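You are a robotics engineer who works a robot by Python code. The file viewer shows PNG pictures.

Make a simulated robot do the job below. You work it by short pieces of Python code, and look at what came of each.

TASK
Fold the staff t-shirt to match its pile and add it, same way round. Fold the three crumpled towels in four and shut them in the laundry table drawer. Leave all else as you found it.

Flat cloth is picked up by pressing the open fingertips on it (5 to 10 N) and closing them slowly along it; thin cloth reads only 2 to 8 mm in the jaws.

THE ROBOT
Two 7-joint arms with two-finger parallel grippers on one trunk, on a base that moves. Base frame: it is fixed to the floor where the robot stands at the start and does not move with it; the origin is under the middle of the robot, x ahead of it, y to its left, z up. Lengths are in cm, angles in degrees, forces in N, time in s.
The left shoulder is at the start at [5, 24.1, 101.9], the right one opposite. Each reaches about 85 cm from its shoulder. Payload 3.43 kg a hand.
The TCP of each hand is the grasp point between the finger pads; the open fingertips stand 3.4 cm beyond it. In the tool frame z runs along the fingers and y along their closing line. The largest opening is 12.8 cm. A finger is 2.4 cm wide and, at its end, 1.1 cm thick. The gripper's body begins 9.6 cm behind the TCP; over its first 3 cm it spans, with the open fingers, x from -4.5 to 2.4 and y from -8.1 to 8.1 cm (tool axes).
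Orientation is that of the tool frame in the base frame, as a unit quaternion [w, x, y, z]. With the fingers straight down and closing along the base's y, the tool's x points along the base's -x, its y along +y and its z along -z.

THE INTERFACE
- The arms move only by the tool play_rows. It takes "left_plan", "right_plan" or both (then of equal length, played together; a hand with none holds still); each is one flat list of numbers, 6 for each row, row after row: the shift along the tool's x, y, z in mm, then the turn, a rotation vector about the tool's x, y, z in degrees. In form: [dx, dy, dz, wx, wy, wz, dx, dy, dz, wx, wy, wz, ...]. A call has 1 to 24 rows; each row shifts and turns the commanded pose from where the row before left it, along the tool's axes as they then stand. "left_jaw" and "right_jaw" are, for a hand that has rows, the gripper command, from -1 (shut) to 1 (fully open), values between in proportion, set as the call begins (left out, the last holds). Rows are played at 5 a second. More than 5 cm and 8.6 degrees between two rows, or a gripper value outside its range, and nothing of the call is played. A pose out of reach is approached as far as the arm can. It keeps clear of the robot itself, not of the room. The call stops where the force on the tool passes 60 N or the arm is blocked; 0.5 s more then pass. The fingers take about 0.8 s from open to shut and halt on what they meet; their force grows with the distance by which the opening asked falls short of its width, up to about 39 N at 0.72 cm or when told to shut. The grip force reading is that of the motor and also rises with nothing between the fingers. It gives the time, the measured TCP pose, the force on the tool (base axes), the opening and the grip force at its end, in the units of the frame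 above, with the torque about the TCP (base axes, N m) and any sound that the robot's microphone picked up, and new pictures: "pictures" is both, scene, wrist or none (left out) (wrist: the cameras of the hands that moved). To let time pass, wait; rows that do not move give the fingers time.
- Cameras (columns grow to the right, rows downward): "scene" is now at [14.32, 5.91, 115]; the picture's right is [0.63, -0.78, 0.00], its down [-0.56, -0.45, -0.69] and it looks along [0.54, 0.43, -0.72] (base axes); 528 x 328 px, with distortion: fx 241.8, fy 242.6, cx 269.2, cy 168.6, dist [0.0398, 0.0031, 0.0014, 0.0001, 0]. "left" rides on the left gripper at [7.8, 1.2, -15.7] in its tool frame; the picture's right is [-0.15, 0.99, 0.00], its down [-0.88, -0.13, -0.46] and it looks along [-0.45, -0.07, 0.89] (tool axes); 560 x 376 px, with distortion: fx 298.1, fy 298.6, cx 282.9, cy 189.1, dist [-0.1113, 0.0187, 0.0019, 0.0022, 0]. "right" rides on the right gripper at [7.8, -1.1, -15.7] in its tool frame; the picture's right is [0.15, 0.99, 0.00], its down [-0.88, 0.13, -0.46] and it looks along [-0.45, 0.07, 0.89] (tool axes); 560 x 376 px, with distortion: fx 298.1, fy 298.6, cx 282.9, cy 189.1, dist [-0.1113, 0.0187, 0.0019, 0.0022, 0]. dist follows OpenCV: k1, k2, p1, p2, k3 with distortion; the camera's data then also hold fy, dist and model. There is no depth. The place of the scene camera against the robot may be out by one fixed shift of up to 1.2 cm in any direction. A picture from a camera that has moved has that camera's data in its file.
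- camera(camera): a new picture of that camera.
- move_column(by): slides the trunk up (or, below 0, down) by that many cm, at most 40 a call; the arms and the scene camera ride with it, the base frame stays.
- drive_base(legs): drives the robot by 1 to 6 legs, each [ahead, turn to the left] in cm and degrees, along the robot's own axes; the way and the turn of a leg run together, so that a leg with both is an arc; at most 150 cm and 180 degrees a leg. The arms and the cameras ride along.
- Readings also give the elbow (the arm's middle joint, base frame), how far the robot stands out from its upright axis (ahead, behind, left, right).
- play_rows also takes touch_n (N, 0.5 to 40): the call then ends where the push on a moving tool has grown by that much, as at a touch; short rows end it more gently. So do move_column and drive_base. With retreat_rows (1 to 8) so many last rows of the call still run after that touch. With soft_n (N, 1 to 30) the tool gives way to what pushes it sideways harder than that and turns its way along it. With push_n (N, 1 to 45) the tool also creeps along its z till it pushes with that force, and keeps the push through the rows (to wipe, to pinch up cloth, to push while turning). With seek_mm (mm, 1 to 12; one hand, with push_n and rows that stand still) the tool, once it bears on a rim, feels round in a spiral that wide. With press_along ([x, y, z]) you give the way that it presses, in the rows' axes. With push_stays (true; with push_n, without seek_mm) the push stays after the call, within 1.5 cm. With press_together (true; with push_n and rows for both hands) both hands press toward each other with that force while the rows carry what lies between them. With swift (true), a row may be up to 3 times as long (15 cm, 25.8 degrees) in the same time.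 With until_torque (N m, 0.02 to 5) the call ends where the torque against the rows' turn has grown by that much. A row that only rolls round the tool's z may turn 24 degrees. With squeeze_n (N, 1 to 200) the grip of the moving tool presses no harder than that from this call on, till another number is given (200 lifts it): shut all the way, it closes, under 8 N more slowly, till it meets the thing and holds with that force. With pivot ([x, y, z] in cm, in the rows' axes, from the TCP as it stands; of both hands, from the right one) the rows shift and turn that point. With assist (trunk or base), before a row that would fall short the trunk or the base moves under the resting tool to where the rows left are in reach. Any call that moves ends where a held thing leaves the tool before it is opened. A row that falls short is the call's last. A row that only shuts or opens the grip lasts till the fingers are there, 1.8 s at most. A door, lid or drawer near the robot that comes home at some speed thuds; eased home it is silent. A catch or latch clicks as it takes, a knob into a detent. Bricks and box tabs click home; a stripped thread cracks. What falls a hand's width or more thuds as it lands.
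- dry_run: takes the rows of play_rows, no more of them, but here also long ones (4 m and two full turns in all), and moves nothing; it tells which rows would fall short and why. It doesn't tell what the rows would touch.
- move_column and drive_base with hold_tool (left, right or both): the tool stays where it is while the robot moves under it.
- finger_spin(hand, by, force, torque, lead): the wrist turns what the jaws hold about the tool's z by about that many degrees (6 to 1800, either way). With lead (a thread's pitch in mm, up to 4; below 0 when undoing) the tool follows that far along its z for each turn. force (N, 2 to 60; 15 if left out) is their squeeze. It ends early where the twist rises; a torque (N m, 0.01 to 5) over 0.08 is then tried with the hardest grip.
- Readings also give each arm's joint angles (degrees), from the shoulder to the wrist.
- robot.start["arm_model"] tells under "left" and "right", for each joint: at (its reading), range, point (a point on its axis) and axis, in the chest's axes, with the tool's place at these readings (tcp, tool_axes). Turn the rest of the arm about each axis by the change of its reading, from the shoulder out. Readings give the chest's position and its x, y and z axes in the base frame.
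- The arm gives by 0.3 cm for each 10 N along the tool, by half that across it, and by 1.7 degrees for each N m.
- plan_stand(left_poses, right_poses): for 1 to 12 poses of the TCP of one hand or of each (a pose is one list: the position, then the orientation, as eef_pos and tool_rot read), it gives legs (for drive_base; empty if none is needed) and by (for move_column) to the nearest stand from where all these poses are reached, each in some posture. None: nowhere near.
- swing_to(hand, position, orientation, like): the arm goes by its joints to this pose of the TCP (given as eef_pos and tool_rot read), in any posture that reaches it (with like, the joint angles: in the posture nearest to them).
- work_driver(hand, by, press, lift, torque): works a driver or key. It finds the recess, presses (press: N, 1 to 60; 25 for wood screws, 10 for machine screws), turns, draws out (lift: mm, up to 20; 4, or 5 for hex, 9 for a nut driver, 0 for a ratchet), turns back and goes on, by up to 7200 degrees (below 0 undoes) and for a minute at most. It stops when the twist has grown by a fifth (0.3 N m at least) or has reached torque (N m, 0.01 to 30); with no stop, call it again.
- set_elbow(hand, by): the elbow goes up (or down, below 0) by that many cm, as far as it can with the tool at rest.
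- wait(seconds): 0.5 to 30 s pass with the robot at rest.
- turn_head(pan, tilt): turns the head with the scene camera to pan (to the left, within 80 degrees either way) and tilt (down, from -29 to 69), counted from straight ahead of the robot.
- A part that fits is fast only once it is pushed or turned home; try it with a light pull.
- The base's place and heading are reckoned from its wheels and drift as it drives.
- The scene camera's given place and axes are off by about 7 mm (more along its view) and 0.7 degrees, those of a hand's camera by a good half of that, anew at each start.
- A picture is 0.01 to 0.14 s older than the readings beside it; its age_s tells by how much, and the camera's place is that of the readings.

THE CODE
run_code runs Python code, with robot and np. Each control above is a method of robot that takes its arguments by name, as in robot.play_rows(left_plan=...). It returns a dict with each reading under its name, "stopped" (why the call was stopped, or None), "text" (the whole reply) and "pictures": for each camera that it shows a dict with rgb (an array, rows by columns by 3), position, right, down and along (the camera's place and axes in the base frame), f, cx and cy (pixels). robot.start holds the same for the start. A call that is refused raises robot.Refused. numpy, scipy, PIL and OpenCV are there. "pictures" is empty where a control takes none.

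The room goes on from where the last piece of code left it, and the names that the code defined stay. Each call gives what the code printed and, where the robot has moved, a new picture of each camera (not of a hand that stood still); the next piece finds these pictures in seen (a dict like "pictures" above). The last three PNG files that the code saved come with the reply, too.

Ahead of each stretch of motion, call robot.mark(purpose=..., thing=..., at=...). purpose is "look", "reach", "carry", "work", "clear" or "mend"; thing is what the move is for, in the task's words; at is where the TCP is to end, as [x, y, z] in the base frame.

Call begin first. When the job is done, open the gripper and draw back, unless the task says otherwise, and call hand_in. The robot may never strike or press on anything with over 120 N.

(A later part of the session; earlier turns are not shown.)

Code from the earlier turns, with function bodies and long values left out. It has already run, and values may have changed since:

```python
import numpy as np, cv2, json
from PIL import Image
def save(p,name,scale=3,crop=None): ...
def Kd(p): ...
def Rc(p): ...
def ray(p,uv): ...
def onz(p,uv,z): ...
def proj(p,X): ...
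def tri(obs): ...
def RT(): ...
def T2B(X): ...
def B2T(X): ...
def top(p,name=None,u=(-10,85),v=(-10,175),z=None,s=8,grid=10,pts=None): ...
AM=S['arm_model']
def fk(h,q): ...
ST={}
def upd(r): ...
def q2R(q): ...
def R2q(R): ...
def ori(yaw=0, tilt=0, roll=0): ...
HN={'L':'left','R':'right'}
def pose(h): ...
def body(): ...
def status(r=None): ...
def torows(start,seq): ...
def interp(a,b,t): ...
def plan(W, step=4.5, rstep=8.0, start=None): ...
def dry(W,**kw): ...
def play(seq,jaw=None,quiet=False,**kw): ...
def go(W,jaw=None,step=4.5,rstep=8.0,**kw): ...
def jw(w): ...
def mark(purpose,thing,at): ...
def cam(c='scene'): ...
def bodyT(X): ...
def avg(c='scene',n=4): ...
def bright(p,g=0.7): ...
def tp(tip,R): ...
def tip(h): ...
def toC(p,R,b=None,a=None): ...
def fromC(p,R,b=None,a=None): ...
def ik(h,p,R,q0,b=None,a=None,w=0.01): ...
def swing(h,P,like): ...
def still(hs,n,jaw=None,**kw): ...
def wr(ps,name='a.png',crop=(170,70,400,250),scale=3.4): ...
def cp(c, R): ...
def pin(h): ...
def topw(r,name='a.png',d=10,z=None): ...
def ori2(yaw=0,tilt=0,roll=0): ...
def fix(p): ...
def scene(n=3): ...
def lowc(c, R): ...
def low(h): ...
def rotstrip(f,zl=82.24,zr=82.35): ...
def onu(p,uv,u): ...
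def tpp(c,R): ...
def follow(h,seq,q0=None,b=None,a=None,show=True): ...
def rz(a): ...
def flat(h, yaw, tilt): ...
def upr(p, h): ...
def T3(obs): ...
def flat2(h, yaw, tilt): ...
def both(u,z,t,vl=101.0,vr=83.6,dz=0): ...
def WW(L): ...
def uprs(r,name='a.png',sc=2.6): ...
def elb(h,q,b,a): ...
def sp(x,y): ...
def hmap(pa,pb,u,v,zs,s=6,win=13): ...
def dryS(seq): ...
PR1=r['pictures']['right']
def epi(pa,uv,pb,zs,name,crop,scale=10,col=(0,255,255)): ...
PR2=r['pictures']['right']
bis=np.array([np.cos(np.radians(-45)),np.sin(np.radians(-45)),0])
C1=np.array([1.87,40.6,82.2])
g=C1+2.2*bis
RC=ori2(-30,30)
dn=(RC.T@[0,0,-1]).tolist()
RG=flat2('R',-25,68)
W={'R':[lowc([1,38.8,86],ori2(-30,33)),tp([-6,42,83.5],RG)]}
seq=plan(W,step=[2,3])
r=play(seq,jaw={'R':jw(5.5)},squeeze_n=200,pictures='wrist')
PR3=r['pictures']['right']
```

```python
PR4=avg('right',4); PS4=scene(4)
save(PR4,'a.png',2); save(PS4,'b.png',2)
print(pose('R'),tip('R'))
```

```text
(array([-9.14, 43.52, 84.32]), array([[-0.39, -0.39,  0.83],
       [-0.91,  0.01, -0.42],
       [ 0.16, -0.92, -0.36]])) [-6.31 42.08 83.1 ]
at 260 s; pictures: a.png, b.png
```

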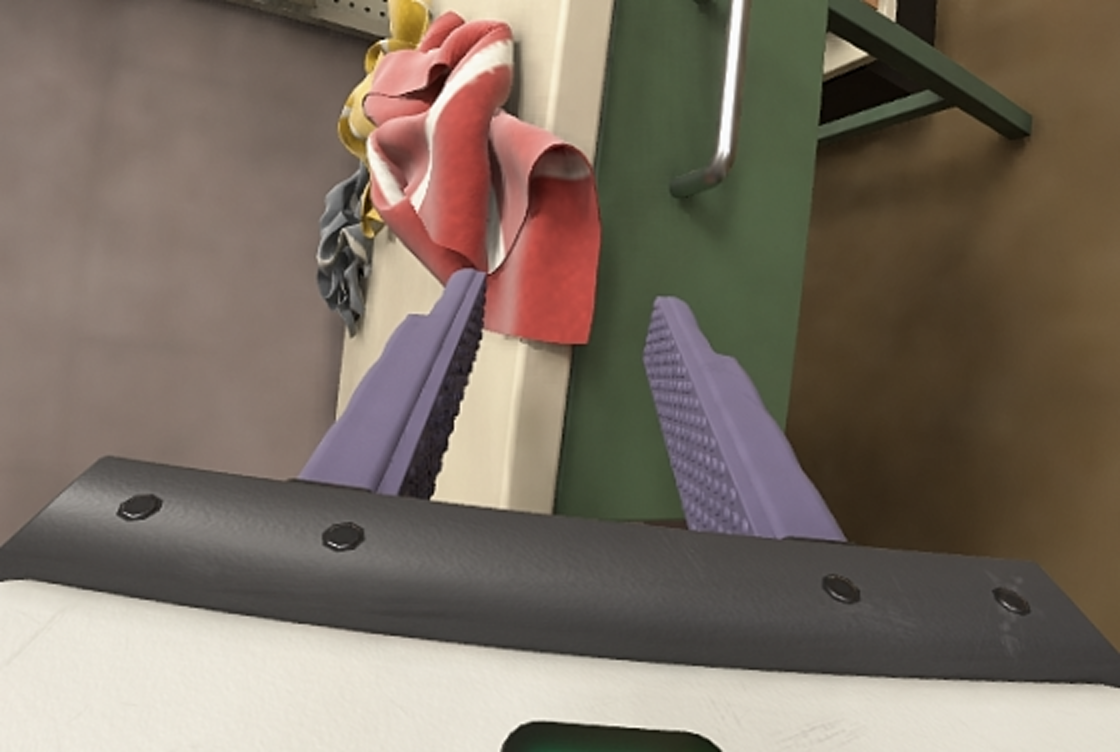

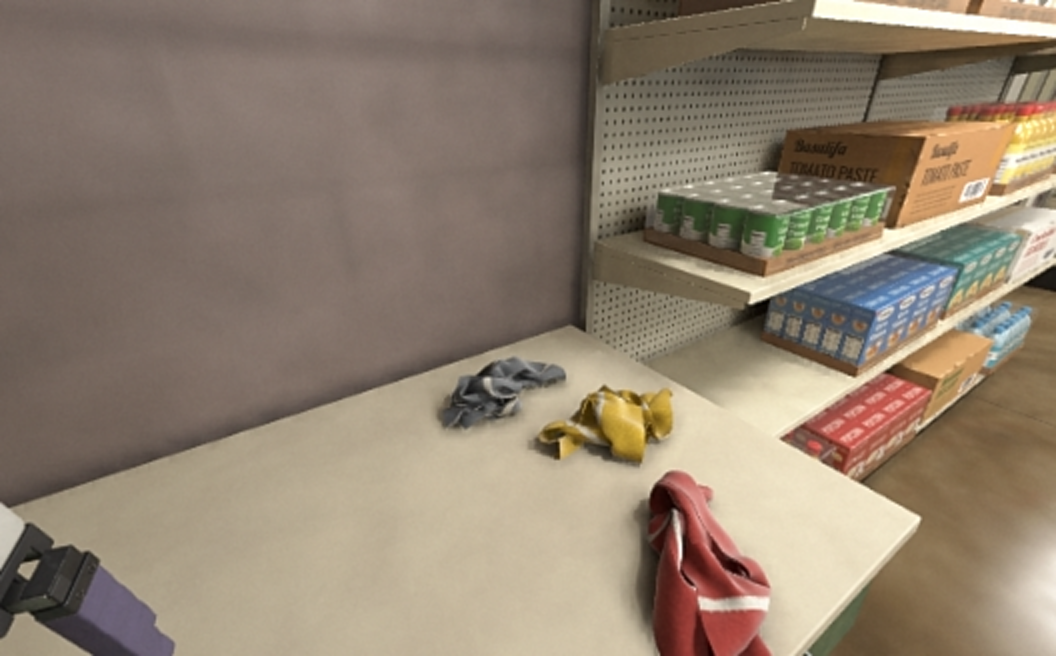

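```python
import time
print(B2T(PR4['position']), [B2T(p['position']) for p in (PR1,PR2,PR3)])
for u in (1,0,-1,-2,-3):
    print(u,onu(PR4,[(293.5,171.5),(298,88),(243,165),(257,169)],u).round(1).tolist())
print(B2T(onz(PR4,[(243,165),(257,169),(250,250)],82)))
print(onu(PR4,[(286,172),(277,255),(306,5)],0.9))
status()
```

```text
[-24.8   43.01  92.23] [array([  9.92,  38.33, 118.53]), array([ 21.85,  28.88, 111.82]), array([-24.8 ,  43.01,  92.23])]
1 [[1.0, 42.1, 78.2], [1.0, 34.0, 78.8], [1.0, 42.2, 83.5], [1.0, 42.4, 82.1]]
0 [[0.0, 42.2, 78.8], [0.0, 34.3, 79.4], [0.0, 42.2, 83.8], [0.0, 42.4, 82.5]]
-1 [[-1.0, 42.2, 79.3], [-1.0, 34.7, 79.9], [-1.0, 42.2, 84.2], [-1.0, 42.4, 82.9]]
-2 [[-2.0, 42.2, 79.9], [-2.0, 35.0, 80.4], [-2.0, 42.3, 84.5], [-2.0, 42.4, 83.3]]
-3 [[-3.0, 42.3, 80.4], [-3.0, 35.4, 80.9], [-3.0, 42.3, 84.8], [-3.0, 42.5, 83.6]]
[[ 5.34 42.03 82.  ]
 [ 1.19 42.36 82.  ]
 [ 0.59 49.87 82.  ]]
[[ 0.9  42.29 79.09]
 [ 0.9  50.45 78.98]
 [ 0.9  25.53 79.14]]
t=259.8 body [-23.49  81.54 117.93] hd -35.6
 L [ 23.25  85.29 103.29] z[ 0.24 -0.09 -0.97] y[0.34 0.94 0.  ] F[ 1.67 -0.69 -2.5 ] w12.80 g0.0 q[  66   71  -44  136   86 -108   74]
 R [-9.14 43.52 84.32] z[ 0.83 -0.42 -0.36] y[-0.39  0.01 -0.92] F[ 5.15  0.17 -4.6 ] w5.53 g0.0 q[ 19  70 -94 137 -58 -70   7]
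at 260 s; pictures: none, as the robot has not moved
```

```python
RG2=flat2('R',-35,88)
A=tp([-4.6,42.9,80.8],RG2);B_=tp([-0.4,40.2,80.9],RG2)
seq=plan({'R':[A,B_]})
q,w=follow('R',seq['R'])
dryS(seq)
if w<0.3:
    mark('reach','red towel corner',B_[0])
    r=go({'R':[A]},step=3,pictures='wrist')
    PR5=r['pictures']['right'];save(PR5,'a.png',2)
```

```text
R [-8.56 43.96 83.18] [ 16  64 -95 130 -67 -76  14] 0.01
R [-7.97 44.41 82.04] [ 14  57 -94 122 -74 -81  20] 0.01
R [-7.38 44.85 80.9 ] [ 12  50 -94 113 -79 -87  26] 0.01
R [-5.28 43.5  80.95] [ 15  49 -92 112 -76 -84  26] 0.0
R [-3.18 42.15 81.  ] [ 17  49 -91 111 -74 -81  26] 0.0
DRY(5): right hand would fall short: row 3 (row 3: the arm would meet the robot's body; short by 0.4 cm and 2.0 degrees; another posture of the arm reaches the last pose; with assist the robot looks for a place from which the rows are in reach)
t=260.9 body [-23.49  81.54 117.89] hd -35.6
 L [ 23.25  85.28 103.3 ] z[ 0.24 -0.09 -0.97] y[0.34 0.94 0.  ] F[ 2.02 -0.59 -2.6 ] w12.80 g0.1 q[  66   71  -44  136   87 -108   74]
 R [-7.62 44.64 81.26] z[ 0.83 -0.56 -0.06] y[-0.07 -0.   -1.  ] F[ 3.84  2.11 -5.1 ] w5.53 g0.0 q[ 14  52 -96 116 -78 -86  24]
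 right hand out of reach, approached as far as the arm can: row 3 (row 3: the arm would meet the robot's body; short by 0.4 cm and 2.0 degrees) | right joints allow a turn about the tool's z of: [150.0, -200.0]
at 261 s; pictures: scene, right, a.png
```

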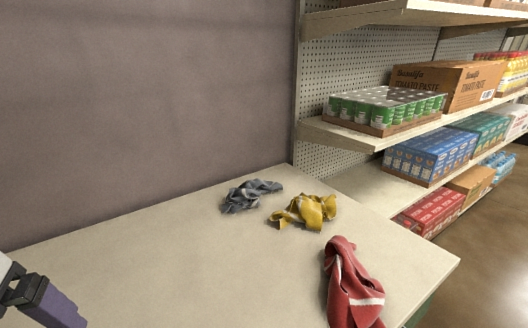

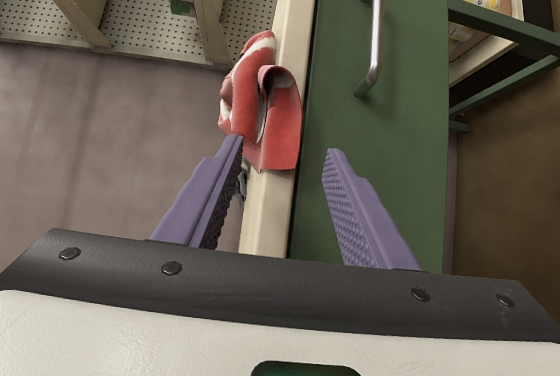

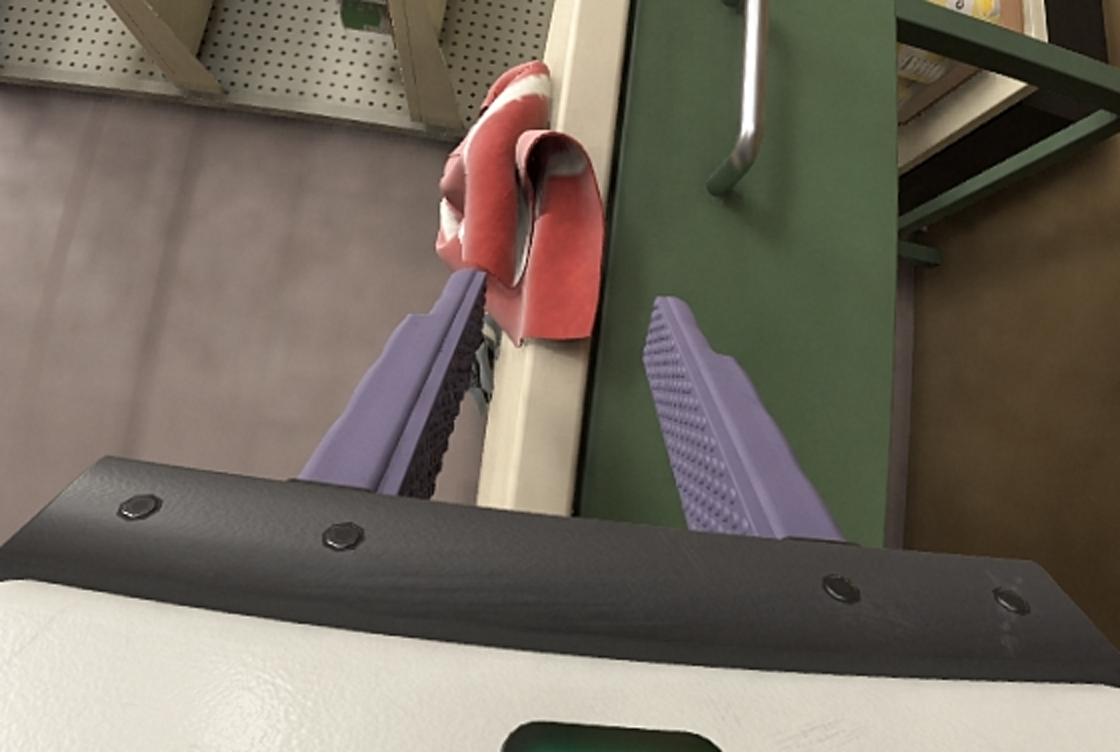

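```python
print(T3([(PR4,(293.5,171.5)),(PR5,(295.5,168.7))]))
print(T3([(PR4,(297.5,88)),(PR5,(300,98))]))
print(T3([(PR4,(339,93)),(PR5,(357,93))]))
print(T3([(PR4,(259,169)),(PR5,(260,171))]))
print(B2T(onz(PR4,[(251,250),(255,190)],82)),onu(PR5,[(286,255),(293,185),(315,10)],0.9),onu(PR5,[(255,255),(258,190)],0.9))
print(tip('R'))
```

```text
(array([-1.58, 42.2 , 79.61]), [0.02, 0.02])
(array([ 0.41, 34.71, 79.45]), [0.5, 0.5])
(array([ 0.9 , 33.36, 74.04]), [0.04, 0.04])
(array([ 0.04, 42.43, 82.3 ]), [0.08, 0.08])
[[ 0.35 49.81 82.  ]
 [ 1.07 44.32 82.  ]] [[ 0.9  49.29 79.11]
 [ 0.9  43.17 79.23]
 [ 0.9  25.31 79.1 ]] [[ 0.9  49.58 81.77]
 [ 0.9  44.03 82.24]]
[-4.8  42.75 81.07]
at 261 s; pictures: none, as the robot has not moved
```

```python
RG2=flat2('R',-33,88)
r=go({'R':[tp([-0.55,40.7,80.9],RG2)]},step=1.5,touch_n=7,pictures='wrist')
p1=r['pictures']['right']
mark('work','red towel corner',[-3.6,42.5,82])
r=go({'R':[tp([-0.75,40.8,81.5],RG2),tp([-1.0,40.9,82.1],RG2),tp([-1.0,40.9,82.1],RG2),tp([-1.0,40.9,82.1],RG2),tp([-1.0,40.9,82.1],RG2),tp([-1.0,40.9,82.1],RG2),tp([-1.0,40.9,82.1],RG2),tp([-1.0,40.9,82.1],RG2)]},jaw={'R':-1},squeeze_n=16,pictures='wrist')
wr([p1,r['pictures']['right']],'a.png')
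```

```text
t=263.1 body [-23.49  81.54 117.89] hd -35.6
 L [ 23.26  85.29 103.29] z[ 0.24 -0.09 -0.97] y[0.34 0.94 0.  ] F[ 1.92 -0.56 -2.7 ] w12.80 g0.0 q[  66   71  -44  136   87 -108   74]
 R [-3.28 42.62 81.04] z[ 0.84 -0.55 -0.04] y[-0.04  0.01 -1.  ] F[ 2.83  2.93 -6.2 ] w5.53 g0.0 q[ 18  49 -92 111 -74 -80  26]
 right joints allow a turn about the tool's z of: [140.0, -200.0]
t=265.1 body [-23.49  81.54 117.89] hd -35.6
 L [ 23.25  85.29 103.29] z[ 0.24 -0.09 -0.97] y[0.34 0.94 0.  ] F[ 1.77 -0.72 -2.6 ] w12.80 g0.1 q[  66   71  -44  136   87 -108   74]
 R [-3.94 42.68 82.14] z[ 0.84 -0.54 -0.02] y[-0.03 -0.01 -1.  ] F[ 4.82  2.25 -5.5 ] w2.33 g0.1 q[ 18  51 -92 114 -75 -81  25]
 right joints allow a turn about the tool's z of: [150.0, -200.0]
at 265 s; pictures: scene, right, a.png
```

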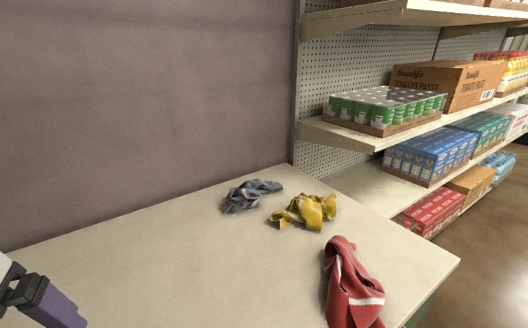

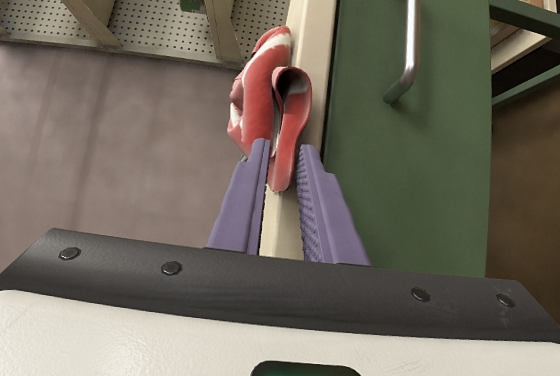

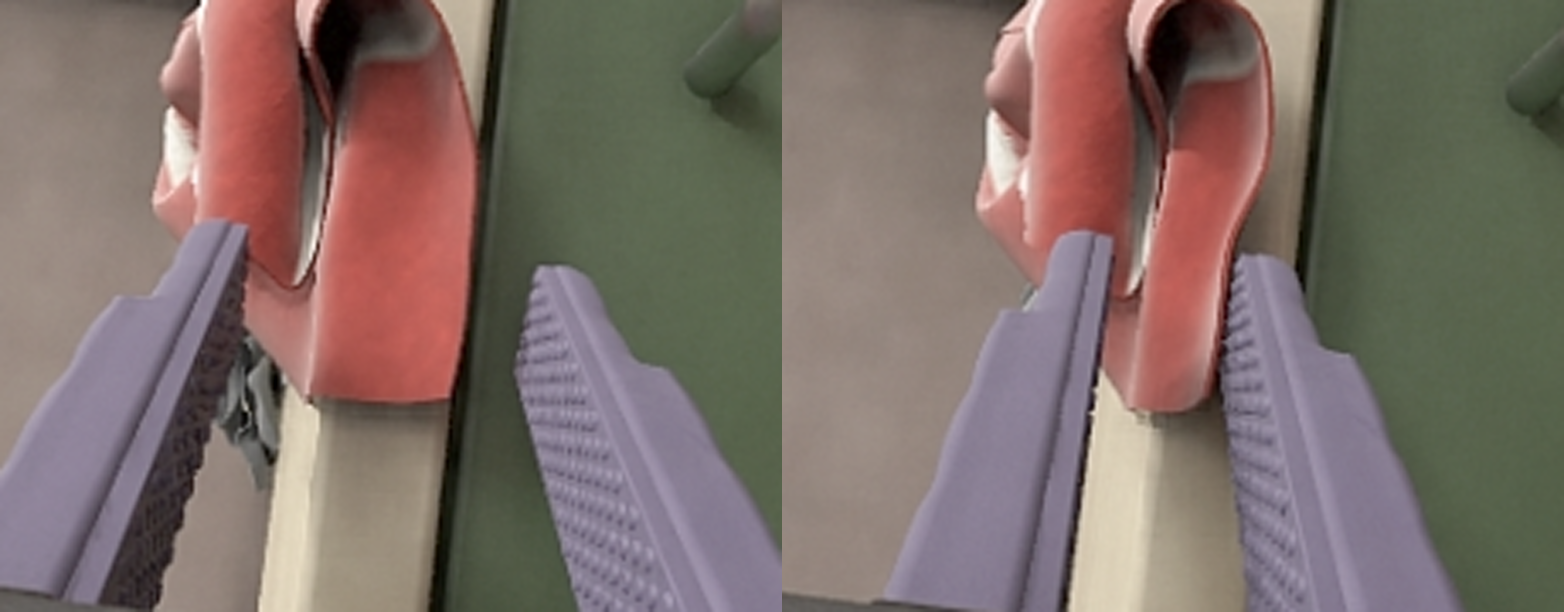

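```python
r=still('R',5,jaw=-1,pictures='wrist')
wr([r['pictures']['right']],'a.png',scale=4)
```

```text
t=267.0 body [-23.49  81.54 117.89] hd -35.6
 L [ 23.25  85.29 103.29] z[ 0.24 -0.09 -0.97] y[0.34 0.94 0.  ] F[ 1.95 -0.46 -2.6 ] w12.80 g0.0 q[  66   71  -44  136   87 -108   74]
 R [-3.94 42.68 82.15] z[ 0.84 -0.54 -0.02] y[-0.03 -0.01 -1.  ] F[ 4.97  2.41 -5.3 ] w0.19 g19.1 q[ 18  51 -92 114 -75 -81  25]
 right joints allow a turn about the tool's z of: [150.0, -200.0]
at 267 s; pictures: scene, right, a.png
```

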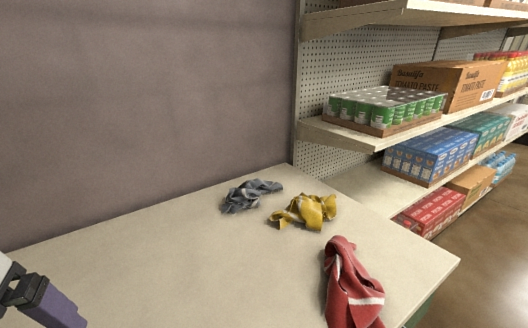

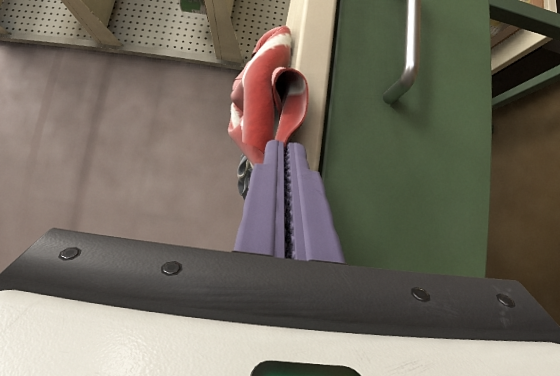

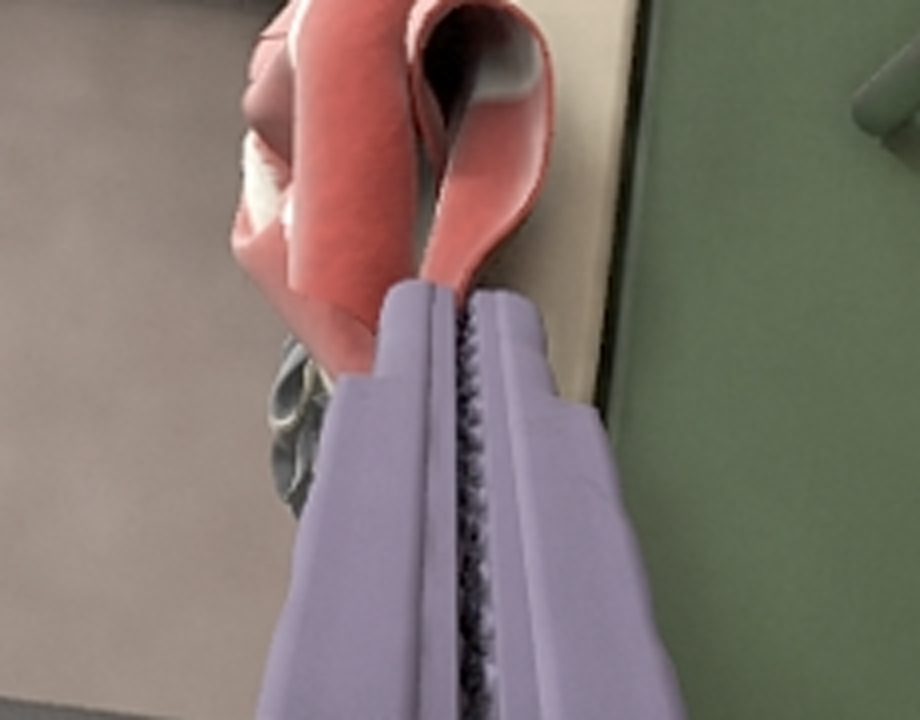

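```python
pc=np.array(AM['right']['point']); print(pc[:3],AM['right']['range'],ST['chest position'])
Wp=[tp([1.5,40.2,88],flat2('R',-33,84)),tp([6,39,100],flat2('R',-31,76))]
Wq=[tp([14,39,120],flat2('R',-28,72)),tp([21,40.5,138],flat2('R',-25,72))]
seq=plan({'R':Wp+Wq});q,w=follow('R',seq['R']);dryS(seq)
mark('carry','red towel',[21,40.5,138])
r=go({'R':Wp},step=[2.5,4],pictures='both')
save(r['pictures']['right'],'a.png',2)
```

```text
[[  5.   -17.67   0.  ]
 [  5.   -24.11   0.  ]
 [ 13.91 -24.44   2.65]] [[-66.0, 170.0], [-23.0, 147.0], [-147.0, 147.0], [2.0, 144.0], [-164.0, 164.0], [-115.0, 115.0], [-172.0, 172.0]] [11.4, 79.11, 117.89]
R [-2.64 42.37 85.22] [ 20  53 -91 121 -69 -79  18] 0.01
R [-1.34 42.05 88.3 ] [ 23  55 -89 128 -63 -79  11] 0.01
R [ 0.17 41.62 92.43] [ 28  57 -86 135 -52 -78   2] 0.01
R [ 1.67 41.18 96.57] [ 34  57 -82 142 -39 -79  -6] 0.01
R [  3.17  40.75 100.71] [ 41  54 -77 142 -27 -80 -13] 1.7
R [  4.77  40.72 104.75] [ 48  51 -71 142 -14 -84 -20] 2.44
R [  6.36  40.69 108.79] [ 56  47 -65 142   0 -88 -26] 2.16
R [  7.96  40.66 112.84] [ 63  45 -60 142  11 -92 -30] 0.89
R [  9.55  40.63 116.88] [ 69  42 -55 140  20 -95 -33] 0.01
R [ 11.14  40.6  120.93] [ 75  38 -52 134  27 -97 -36] 0.01
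R [ 12.53  40.86 124.53] [ 81  34 -50 129  31 -98 -39] 0.0
R [ 13.91  41.13 128.14] [ 86  30 -49 122  34 -98 -42] 0.0
R [ 15.3   41.4  131.74] [ 91  27 -48 116  36 -98 -45] 0.0
R [ 16.68  41.67 135.35] [ 95  23 -47 108  38 -98 -48] 0.0
R [ 18.07  41.94 138.95] [100  20 -46 100  39 -97 -51] 0.0
DRY(15): right hand would fall short: row 5, 6, 7, 8, 9, 10, 11, 12, 13, 14, 15 (row 5: joint 4 at its end (1 is at the shoulder); short by 1.8 cm and 1.0 degrees; another posture of the arm reaches the last pose; with assist the robot looks for a place from which the rows are in reach)
t=268.8 body [-23.49  81.55 117.88] hd -35.6
 L [ 23.25  85.28 103.28] z[ 0.24 -0.09 -0.97] y[0.35 0.94 0.  ] F[ 1.66 -0.38 -2.8 ] w12.80 g0.0 q[  66   71  -44  136   87 -108   74]
 R [ 2.7  40.88 98.98] z[ 0.83 -0.52 -0.19] y[-0.22  0.01 -0.98] F[ 3.49  2.32 -5.4 ] w0.19 g18.9 q[ 39  56 -79 144 -31 -81 -11]
 right hand out of reach, approached as far as the arm can: row 7 (row 7: joint 4 at its end (1 is at the shoulder); short by 1.8 cm and 1.0 degrees) | right joints allow a turn about the tool's z of: [260.0, -200.0]
at 269 s; pictures: scene, right, a.png
```

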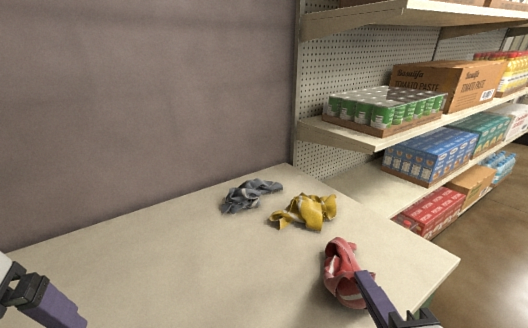

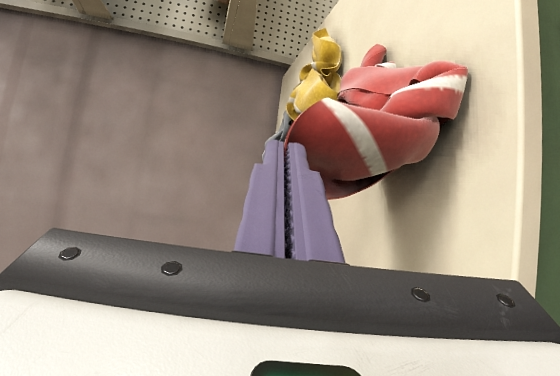

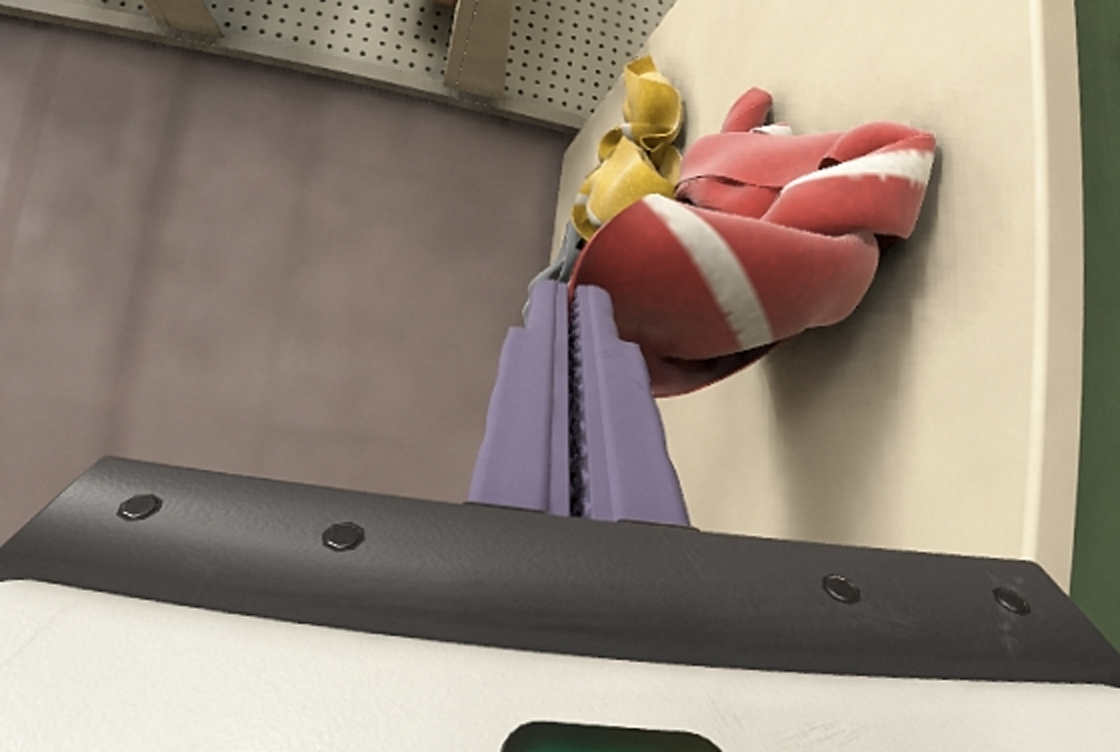

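```python
def ok(seq,show=True):
    n=len(next(iter(seq.values())));idx=sorted(set(np.linspace(0,n-1,min(n,24)).round().astype(int)))
    t=robot.dry_run(**{HN[h]+'_plan':torows(pose(h),[seq[h][i] for i in idx]) for h in seq})['text']
    good='short' not in t
    if show or not good: print('DRY(%d):'%n,t)
    return good
Wq=[tp([13,39,107],flat2('R',-29,74)),tp([19,40,122],flat2('R',-27,72)),tp([21,41,139],flat2('R',-25,72))]
seq=plan({'R':Wq},step=4)
if ok(seq):
    r=play(seq,pictures='both')
    PS5=scene(3);save(PS5,'a.png',2)
```

```text
DRY(13): every row is in reach
t=272.2 body [-23.49  81.55 117.96] hd -35.6
 L [ 23.24  85.27 103.29] z[ 0.24 -0.09 -0.97] y[0.35 0.94 0.  ] F[ 0.82 -0.03 -2.6 ] w12.80 g0.0 q[  66   71  -44  136   86 -108   74]
 R [ 18.17  42.55 139.86] z[ 0.86 -0.42 -0.29] y[-0.31  0.   -0.95] F[ 4.9   0.03 -6.3 ] w0.19 g18.9 q[102  18 -46  98  39 -98 -51]
 right joints allow a turn about the tool's z of: [180.0, -140.0]
at 274 s; pictures: scene, right, a.png
```

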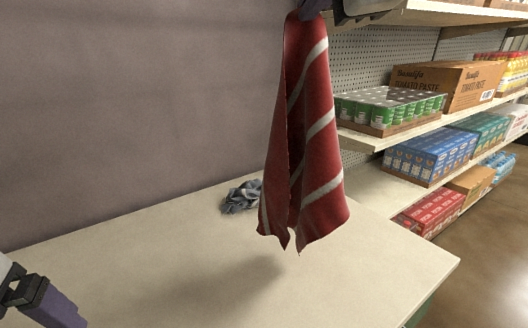

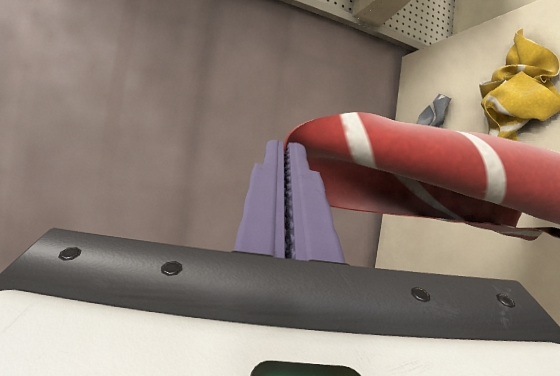

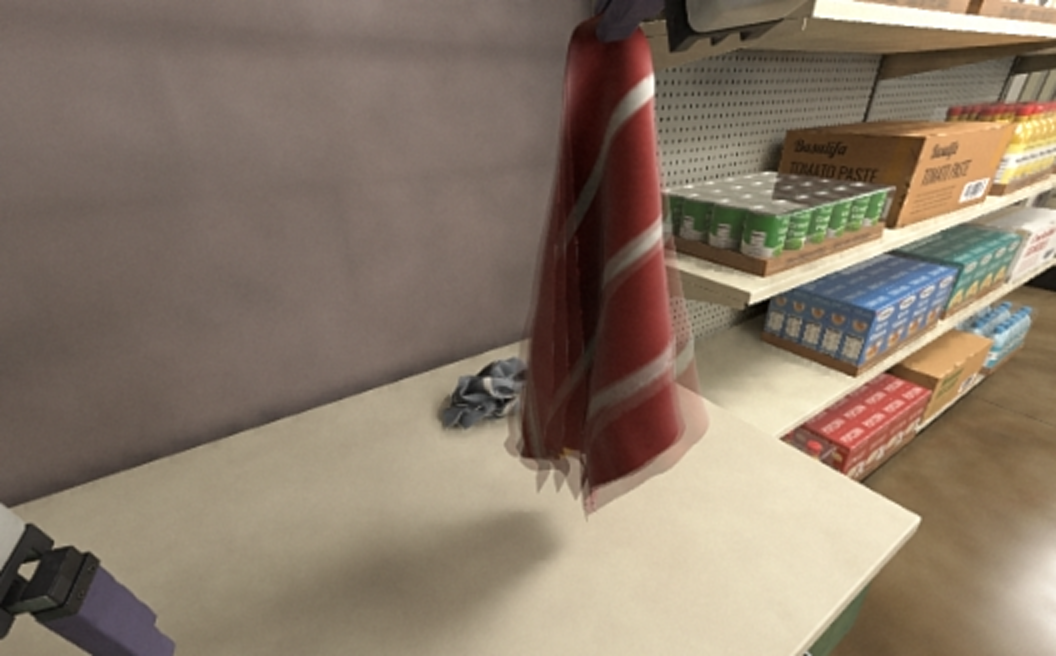

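```python
time.sleep(2.5)
PS5=scene(3);PR6=avg('right',3);PL6=avg('left',2)
save(bright(PS5,.6),'a.png',4,crop=(210,0,400,300));save(bright(PR6,.7),'b.png',2);save(PL6,'c.png',1)
print(B2T(PS5['position']))
```

```text
[ -9.75  69.74 134.57]
at 278 s; pictures: a.png, b.png, c.png
```

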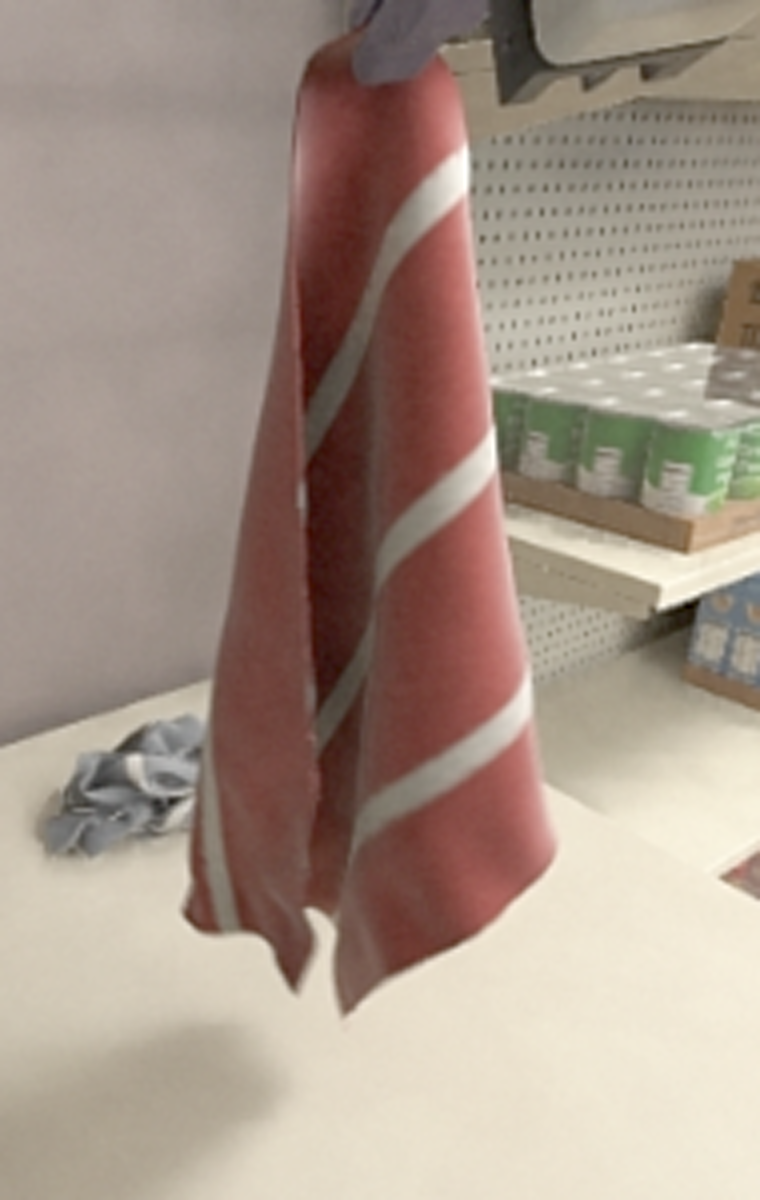

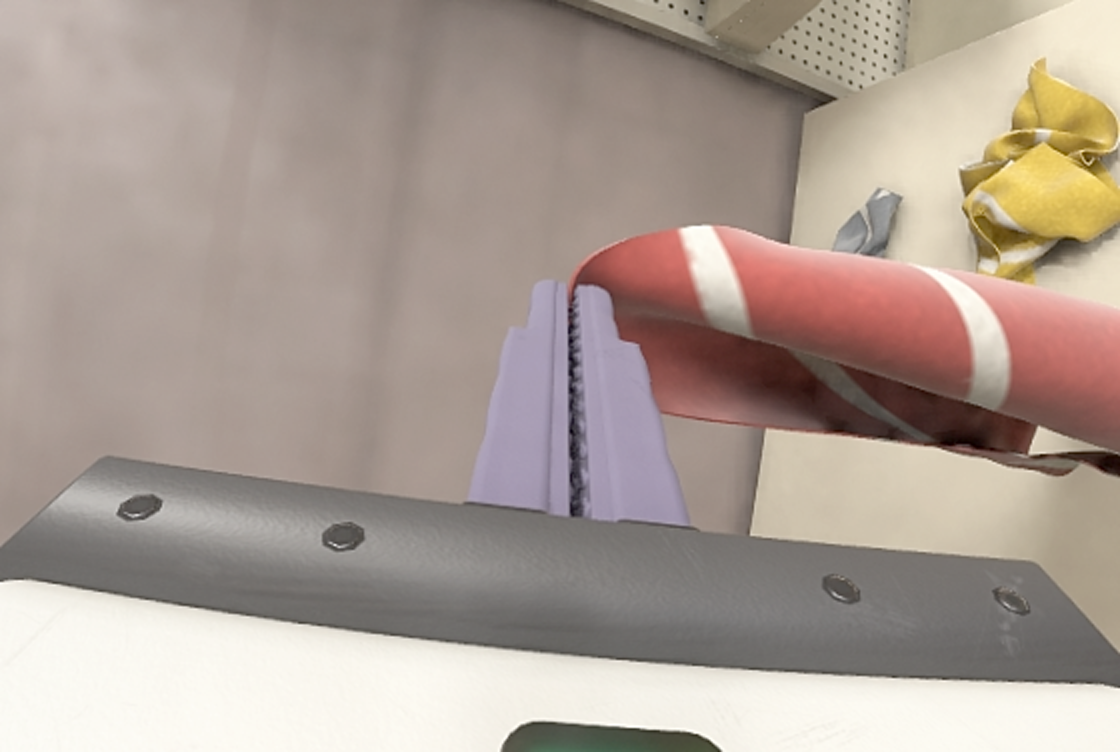

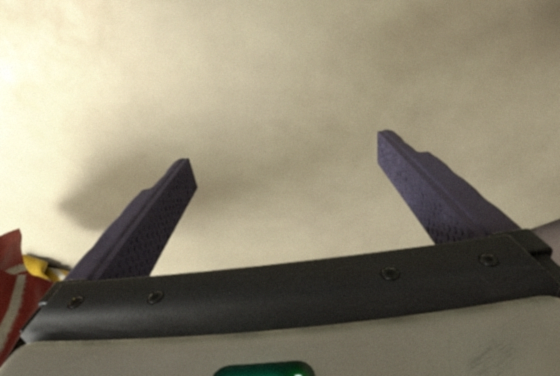

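```python
print(T3([(PS5,(306,61)),(PR6,(368,166))]),T3([(PS5,(304.5,146)),(PR6,(493,202))]))
mark('carry','red towel',[18,80,139])
r=upd(robot.drive_base(legs=[[-20,35.6]]));status(r)
time.sleep(3)
PS6=scene(3);save(bright(PS6,.7),'a.png',2)
print(T3([(PS5,(284,248)),(PS6,(284,248))]) if 0 else '')
```

```text
(array([ 20.92,  40.25, 132.1 ]), [0.19, 0.19]) (array([ 18.8 ,  41.51, 118.84]), [0.01, 0.01])
t=280.4 body [-42.25  87.23 117.97] hd -0.9
 L [ -6.2  117.58 103.26] z[ 0.25  0.07 -0.97] y[-0.26  0.97  0.  ] F[ 1.51 -1.27  0.2 ] w12.80 g0.0 q[  66   71  -44  136   86 -108   74]
 R [ 14.19  79.66 139.87] z[ 0.95  0.15 -0.28] y[-0.25 -0.18 -0.95] F[ 2.95  3.   -5.9 ] w0.19 g19.2 q[101  18 -46  98  39 -98 -51]
at 285 s; pictures: scene, right, left, a.png
```

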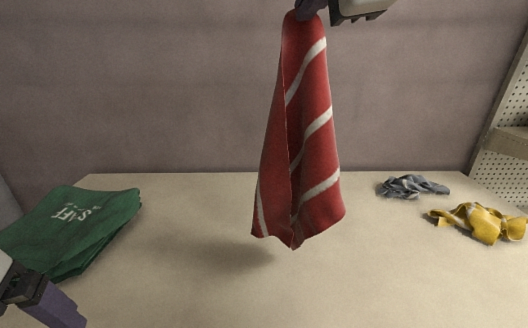

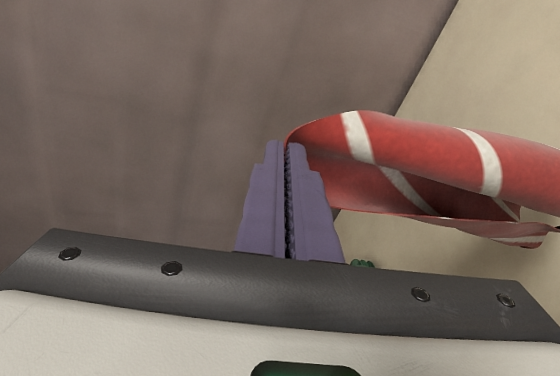

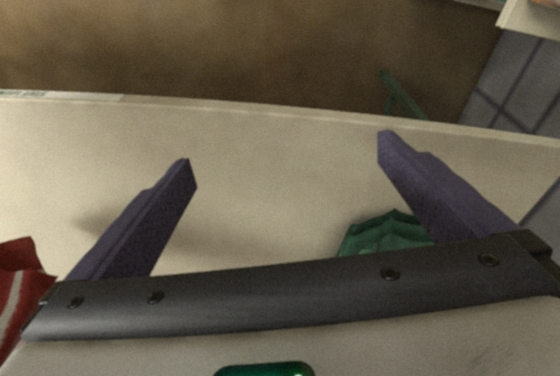

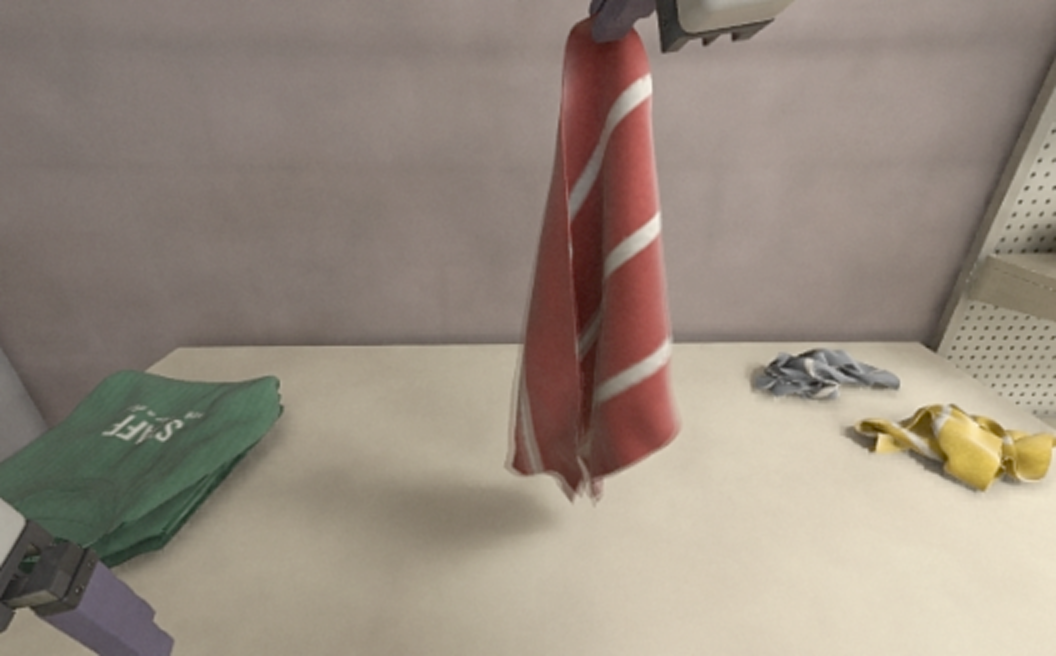

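```python
PS6=scene(3);PL6=avg('left',2);PR6=avg('right',2)
save(bright(PS6,.6),'a.png',6,crop=(235,150,355,270));save(bright(PL6,.7),'b.png',6,crop=(0,215,90,376))
for u in (4,7,10,13): 
    X=onu(PS6,[(290,249)],u)[0];print(X,np.linalg.norm(X-tip('R')),proj(PL6,T2B(X)))
for yaw,tilt in ((-20,95),(-10,100),(-35,95)):
    R=ori(yaw,tilt);c=np.array([9,82,100.]);P=tp(c-9*R[:,2],R);Q=tp(c+3*R[:,2],R)
    seq=plan({'L':[P,Q]});q,w=follow('L',seq['L'],show=(yaw==-20));print(yaw,tilt,q,w);ok(seq)
```

```text
[  4.    82.3  106.05] 35.5606444473575 [[-213.17  290.82]]
[  7.    81.92 103.02] 37.4110794573599 [[-121.28  271.85]]
[ 10.    81.53 100.  ] 39.63846114987733 [[-72.31 261.74]]
[13.   81.15 96.97] 42.1831203446082 [[-38.56 254.81]]
L [ -5.88 114.73 102.87] [  65   70  -44  142   80 -105   78] 0.26
L [ -5.55 111.88 102.47] [  66   64  -48  142   74 -104   79] 2.55
L [ -5.22 109.03 102.08] [  68   57  -53  142   65 -104   81] 4.58
L [ -4.9  106.18 101.68] [  70   50  -61  142   54 -105   85] 6.24
L [ -4.57 103.33 101.29] [  72   41  -72  142   39 -107   91] 7.28
L [ -4.24 100.48 100.89] [  72   32  -88  142   17 -110   98] 7.28
L [ -3.92  97.63 100.5 ] [  71   27 -105  142   -4 -111  104] 5.9
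L [ -3.59  94.78 100.1 ] [  72   25 -115  142  -18 -111  107] 3.61
L [-3.26 91.93 99.71] [  74   24 -121  142  -26 -111  107] 0.9
L [-2.93 89.08 99.31] [  73   19 -125  137  -34 -110  107] 0.0
L [-2.61 86.22 98.92] [  72   14 -128  129  -41 -110  108] 0.0
L [ 1.14 84.86 99.27] [  75   15 -125  124  -36 -103  110] 0.0
L [ 4.88 83.5  99.62] [  77   15 -122  119  -33  -96  112] 0.0
L [ 8.63 82.14 99.97] [  79   14 -119  112  -30  -90  114] 0.0
-20 95 [  78.53   13.77 -119.3   112.17  -29.88  -89.79  114.3 ] 7.282581001660681
DRY(14): left hand would fall short: row 2, 3, 4, 5, 6, 7, 8, 9, 10, 11 (row 2: joint 4 at its end (1 is at the shoulder); short by 2.2 cm and 6.0 degrees; another posture of the arm reaches the last pose; with assist the robot looks for a place from which the rows are in reach)
-10 100 [ 100.08  -17.41 -145.    104.7     7.31 -109.44  148.74] 6.8158323449163545
DRY(14): left hand would fall short: row 2, 3, 4, 5, 6, 7, 8, 9, 10, 11 (row 2: joint 4 at its end (1 is at the shoulder); short by 2.7 cm and 7.0 degrees; another posture of the arm reaches the last pose; with assist the robot looks for a place from which the rows are in reach)
-35 95 [ 46.5   30.9  -82.94 114.08 -47.   -46.84  94.56] 7.931873669666014
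DRY(15): left hand would fall short: row 2, 3, 4, 5, 6, 7, 8, 9, 10, 11, 12 (row 2: joint 4 at its end (1 is at the shoulder); short by 1.2 cm and 4.0 degrees; another posture of the arm reaches the last pose; with assist the robot looks for a place from which the rows are in reach)
at 289 s; pictures: scene, a.png, b.png
```

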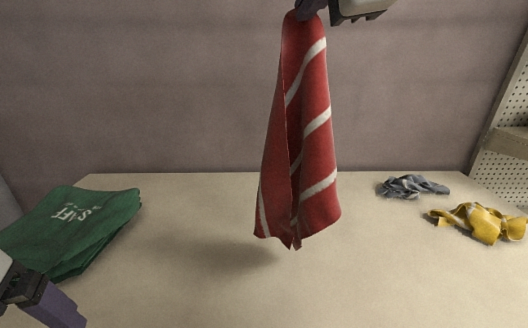

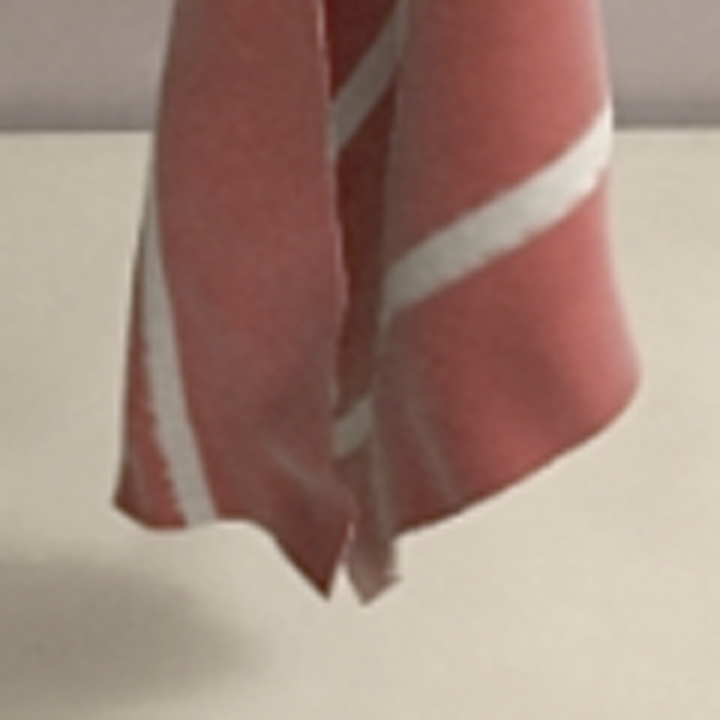

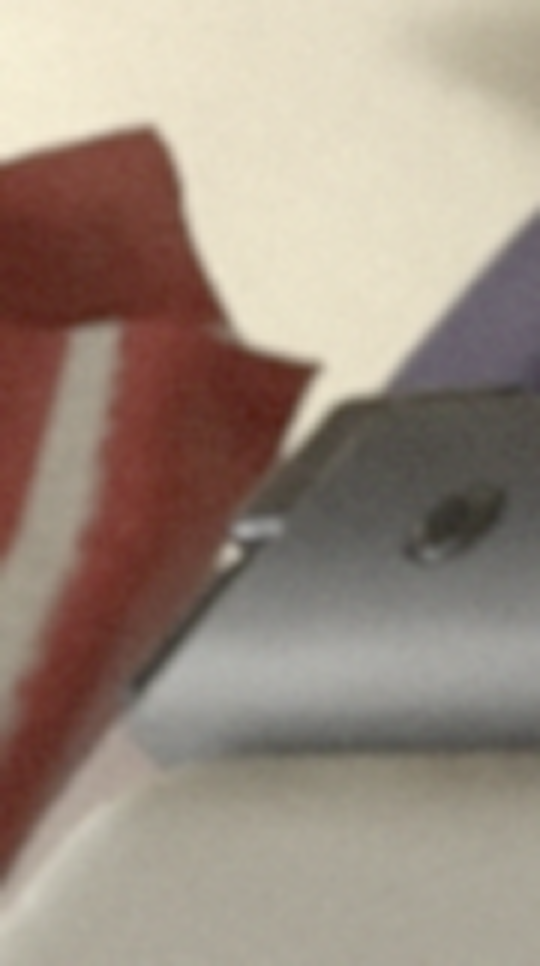

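```python
PS6=scene(3);PR6=avg('right',3);PL6=avg('left',2)
def gsave(p,name,crop,scale,g=.65,step=10):
    im=cv2.resize(bright(p,g)['rgb'][crop[1]:crop[3],crop[0]:crop[2]],None,fx=scale,fy=scale,interpolation=cv2.INTER_CUBIC)
    for x in range(int(np.ceil(crop[0]/step))*step,crop[2],step):
        X=int((x-crop[0]+.5)*scale);cv2.line(im,(X,0),(X,8),(0,0,255),1)
        if (x//step)%2==0 or step*scale>45: cv2.putText(im,str(x),(X-12,20),0,.42,(0,0,200),1,cv2.LINE_AA)
        for y in range(int(np.ceil(crop[1]/step))*step,crop[3],step): cv2.circle(im,(X,int((y-crop[1]+.5)*scale)),1,(0,255,255),-1)
    for y in range(int(np.ceil(crop[1]/step))*step,crop[3],step):
        Y=int((y-crop[1]+.5)*scale);cv2.line(im,(0,Y),(8,Y),(0,0,255),1)
        if (y//step)%2==0 or step*scale>25: cv2.putText(im,str(y),(10,Y+4),0,.42,(0,0,200),1,cv2.LINE_AA)
    Image.fromarray(im).save(name)
gsave(PS6,'a.png',(230,0,370,270),4);gsave(PR6,'b.png',(270,90,560,270),4.5)
```

```text
at 289 s; pictures: a.png, b.png
```

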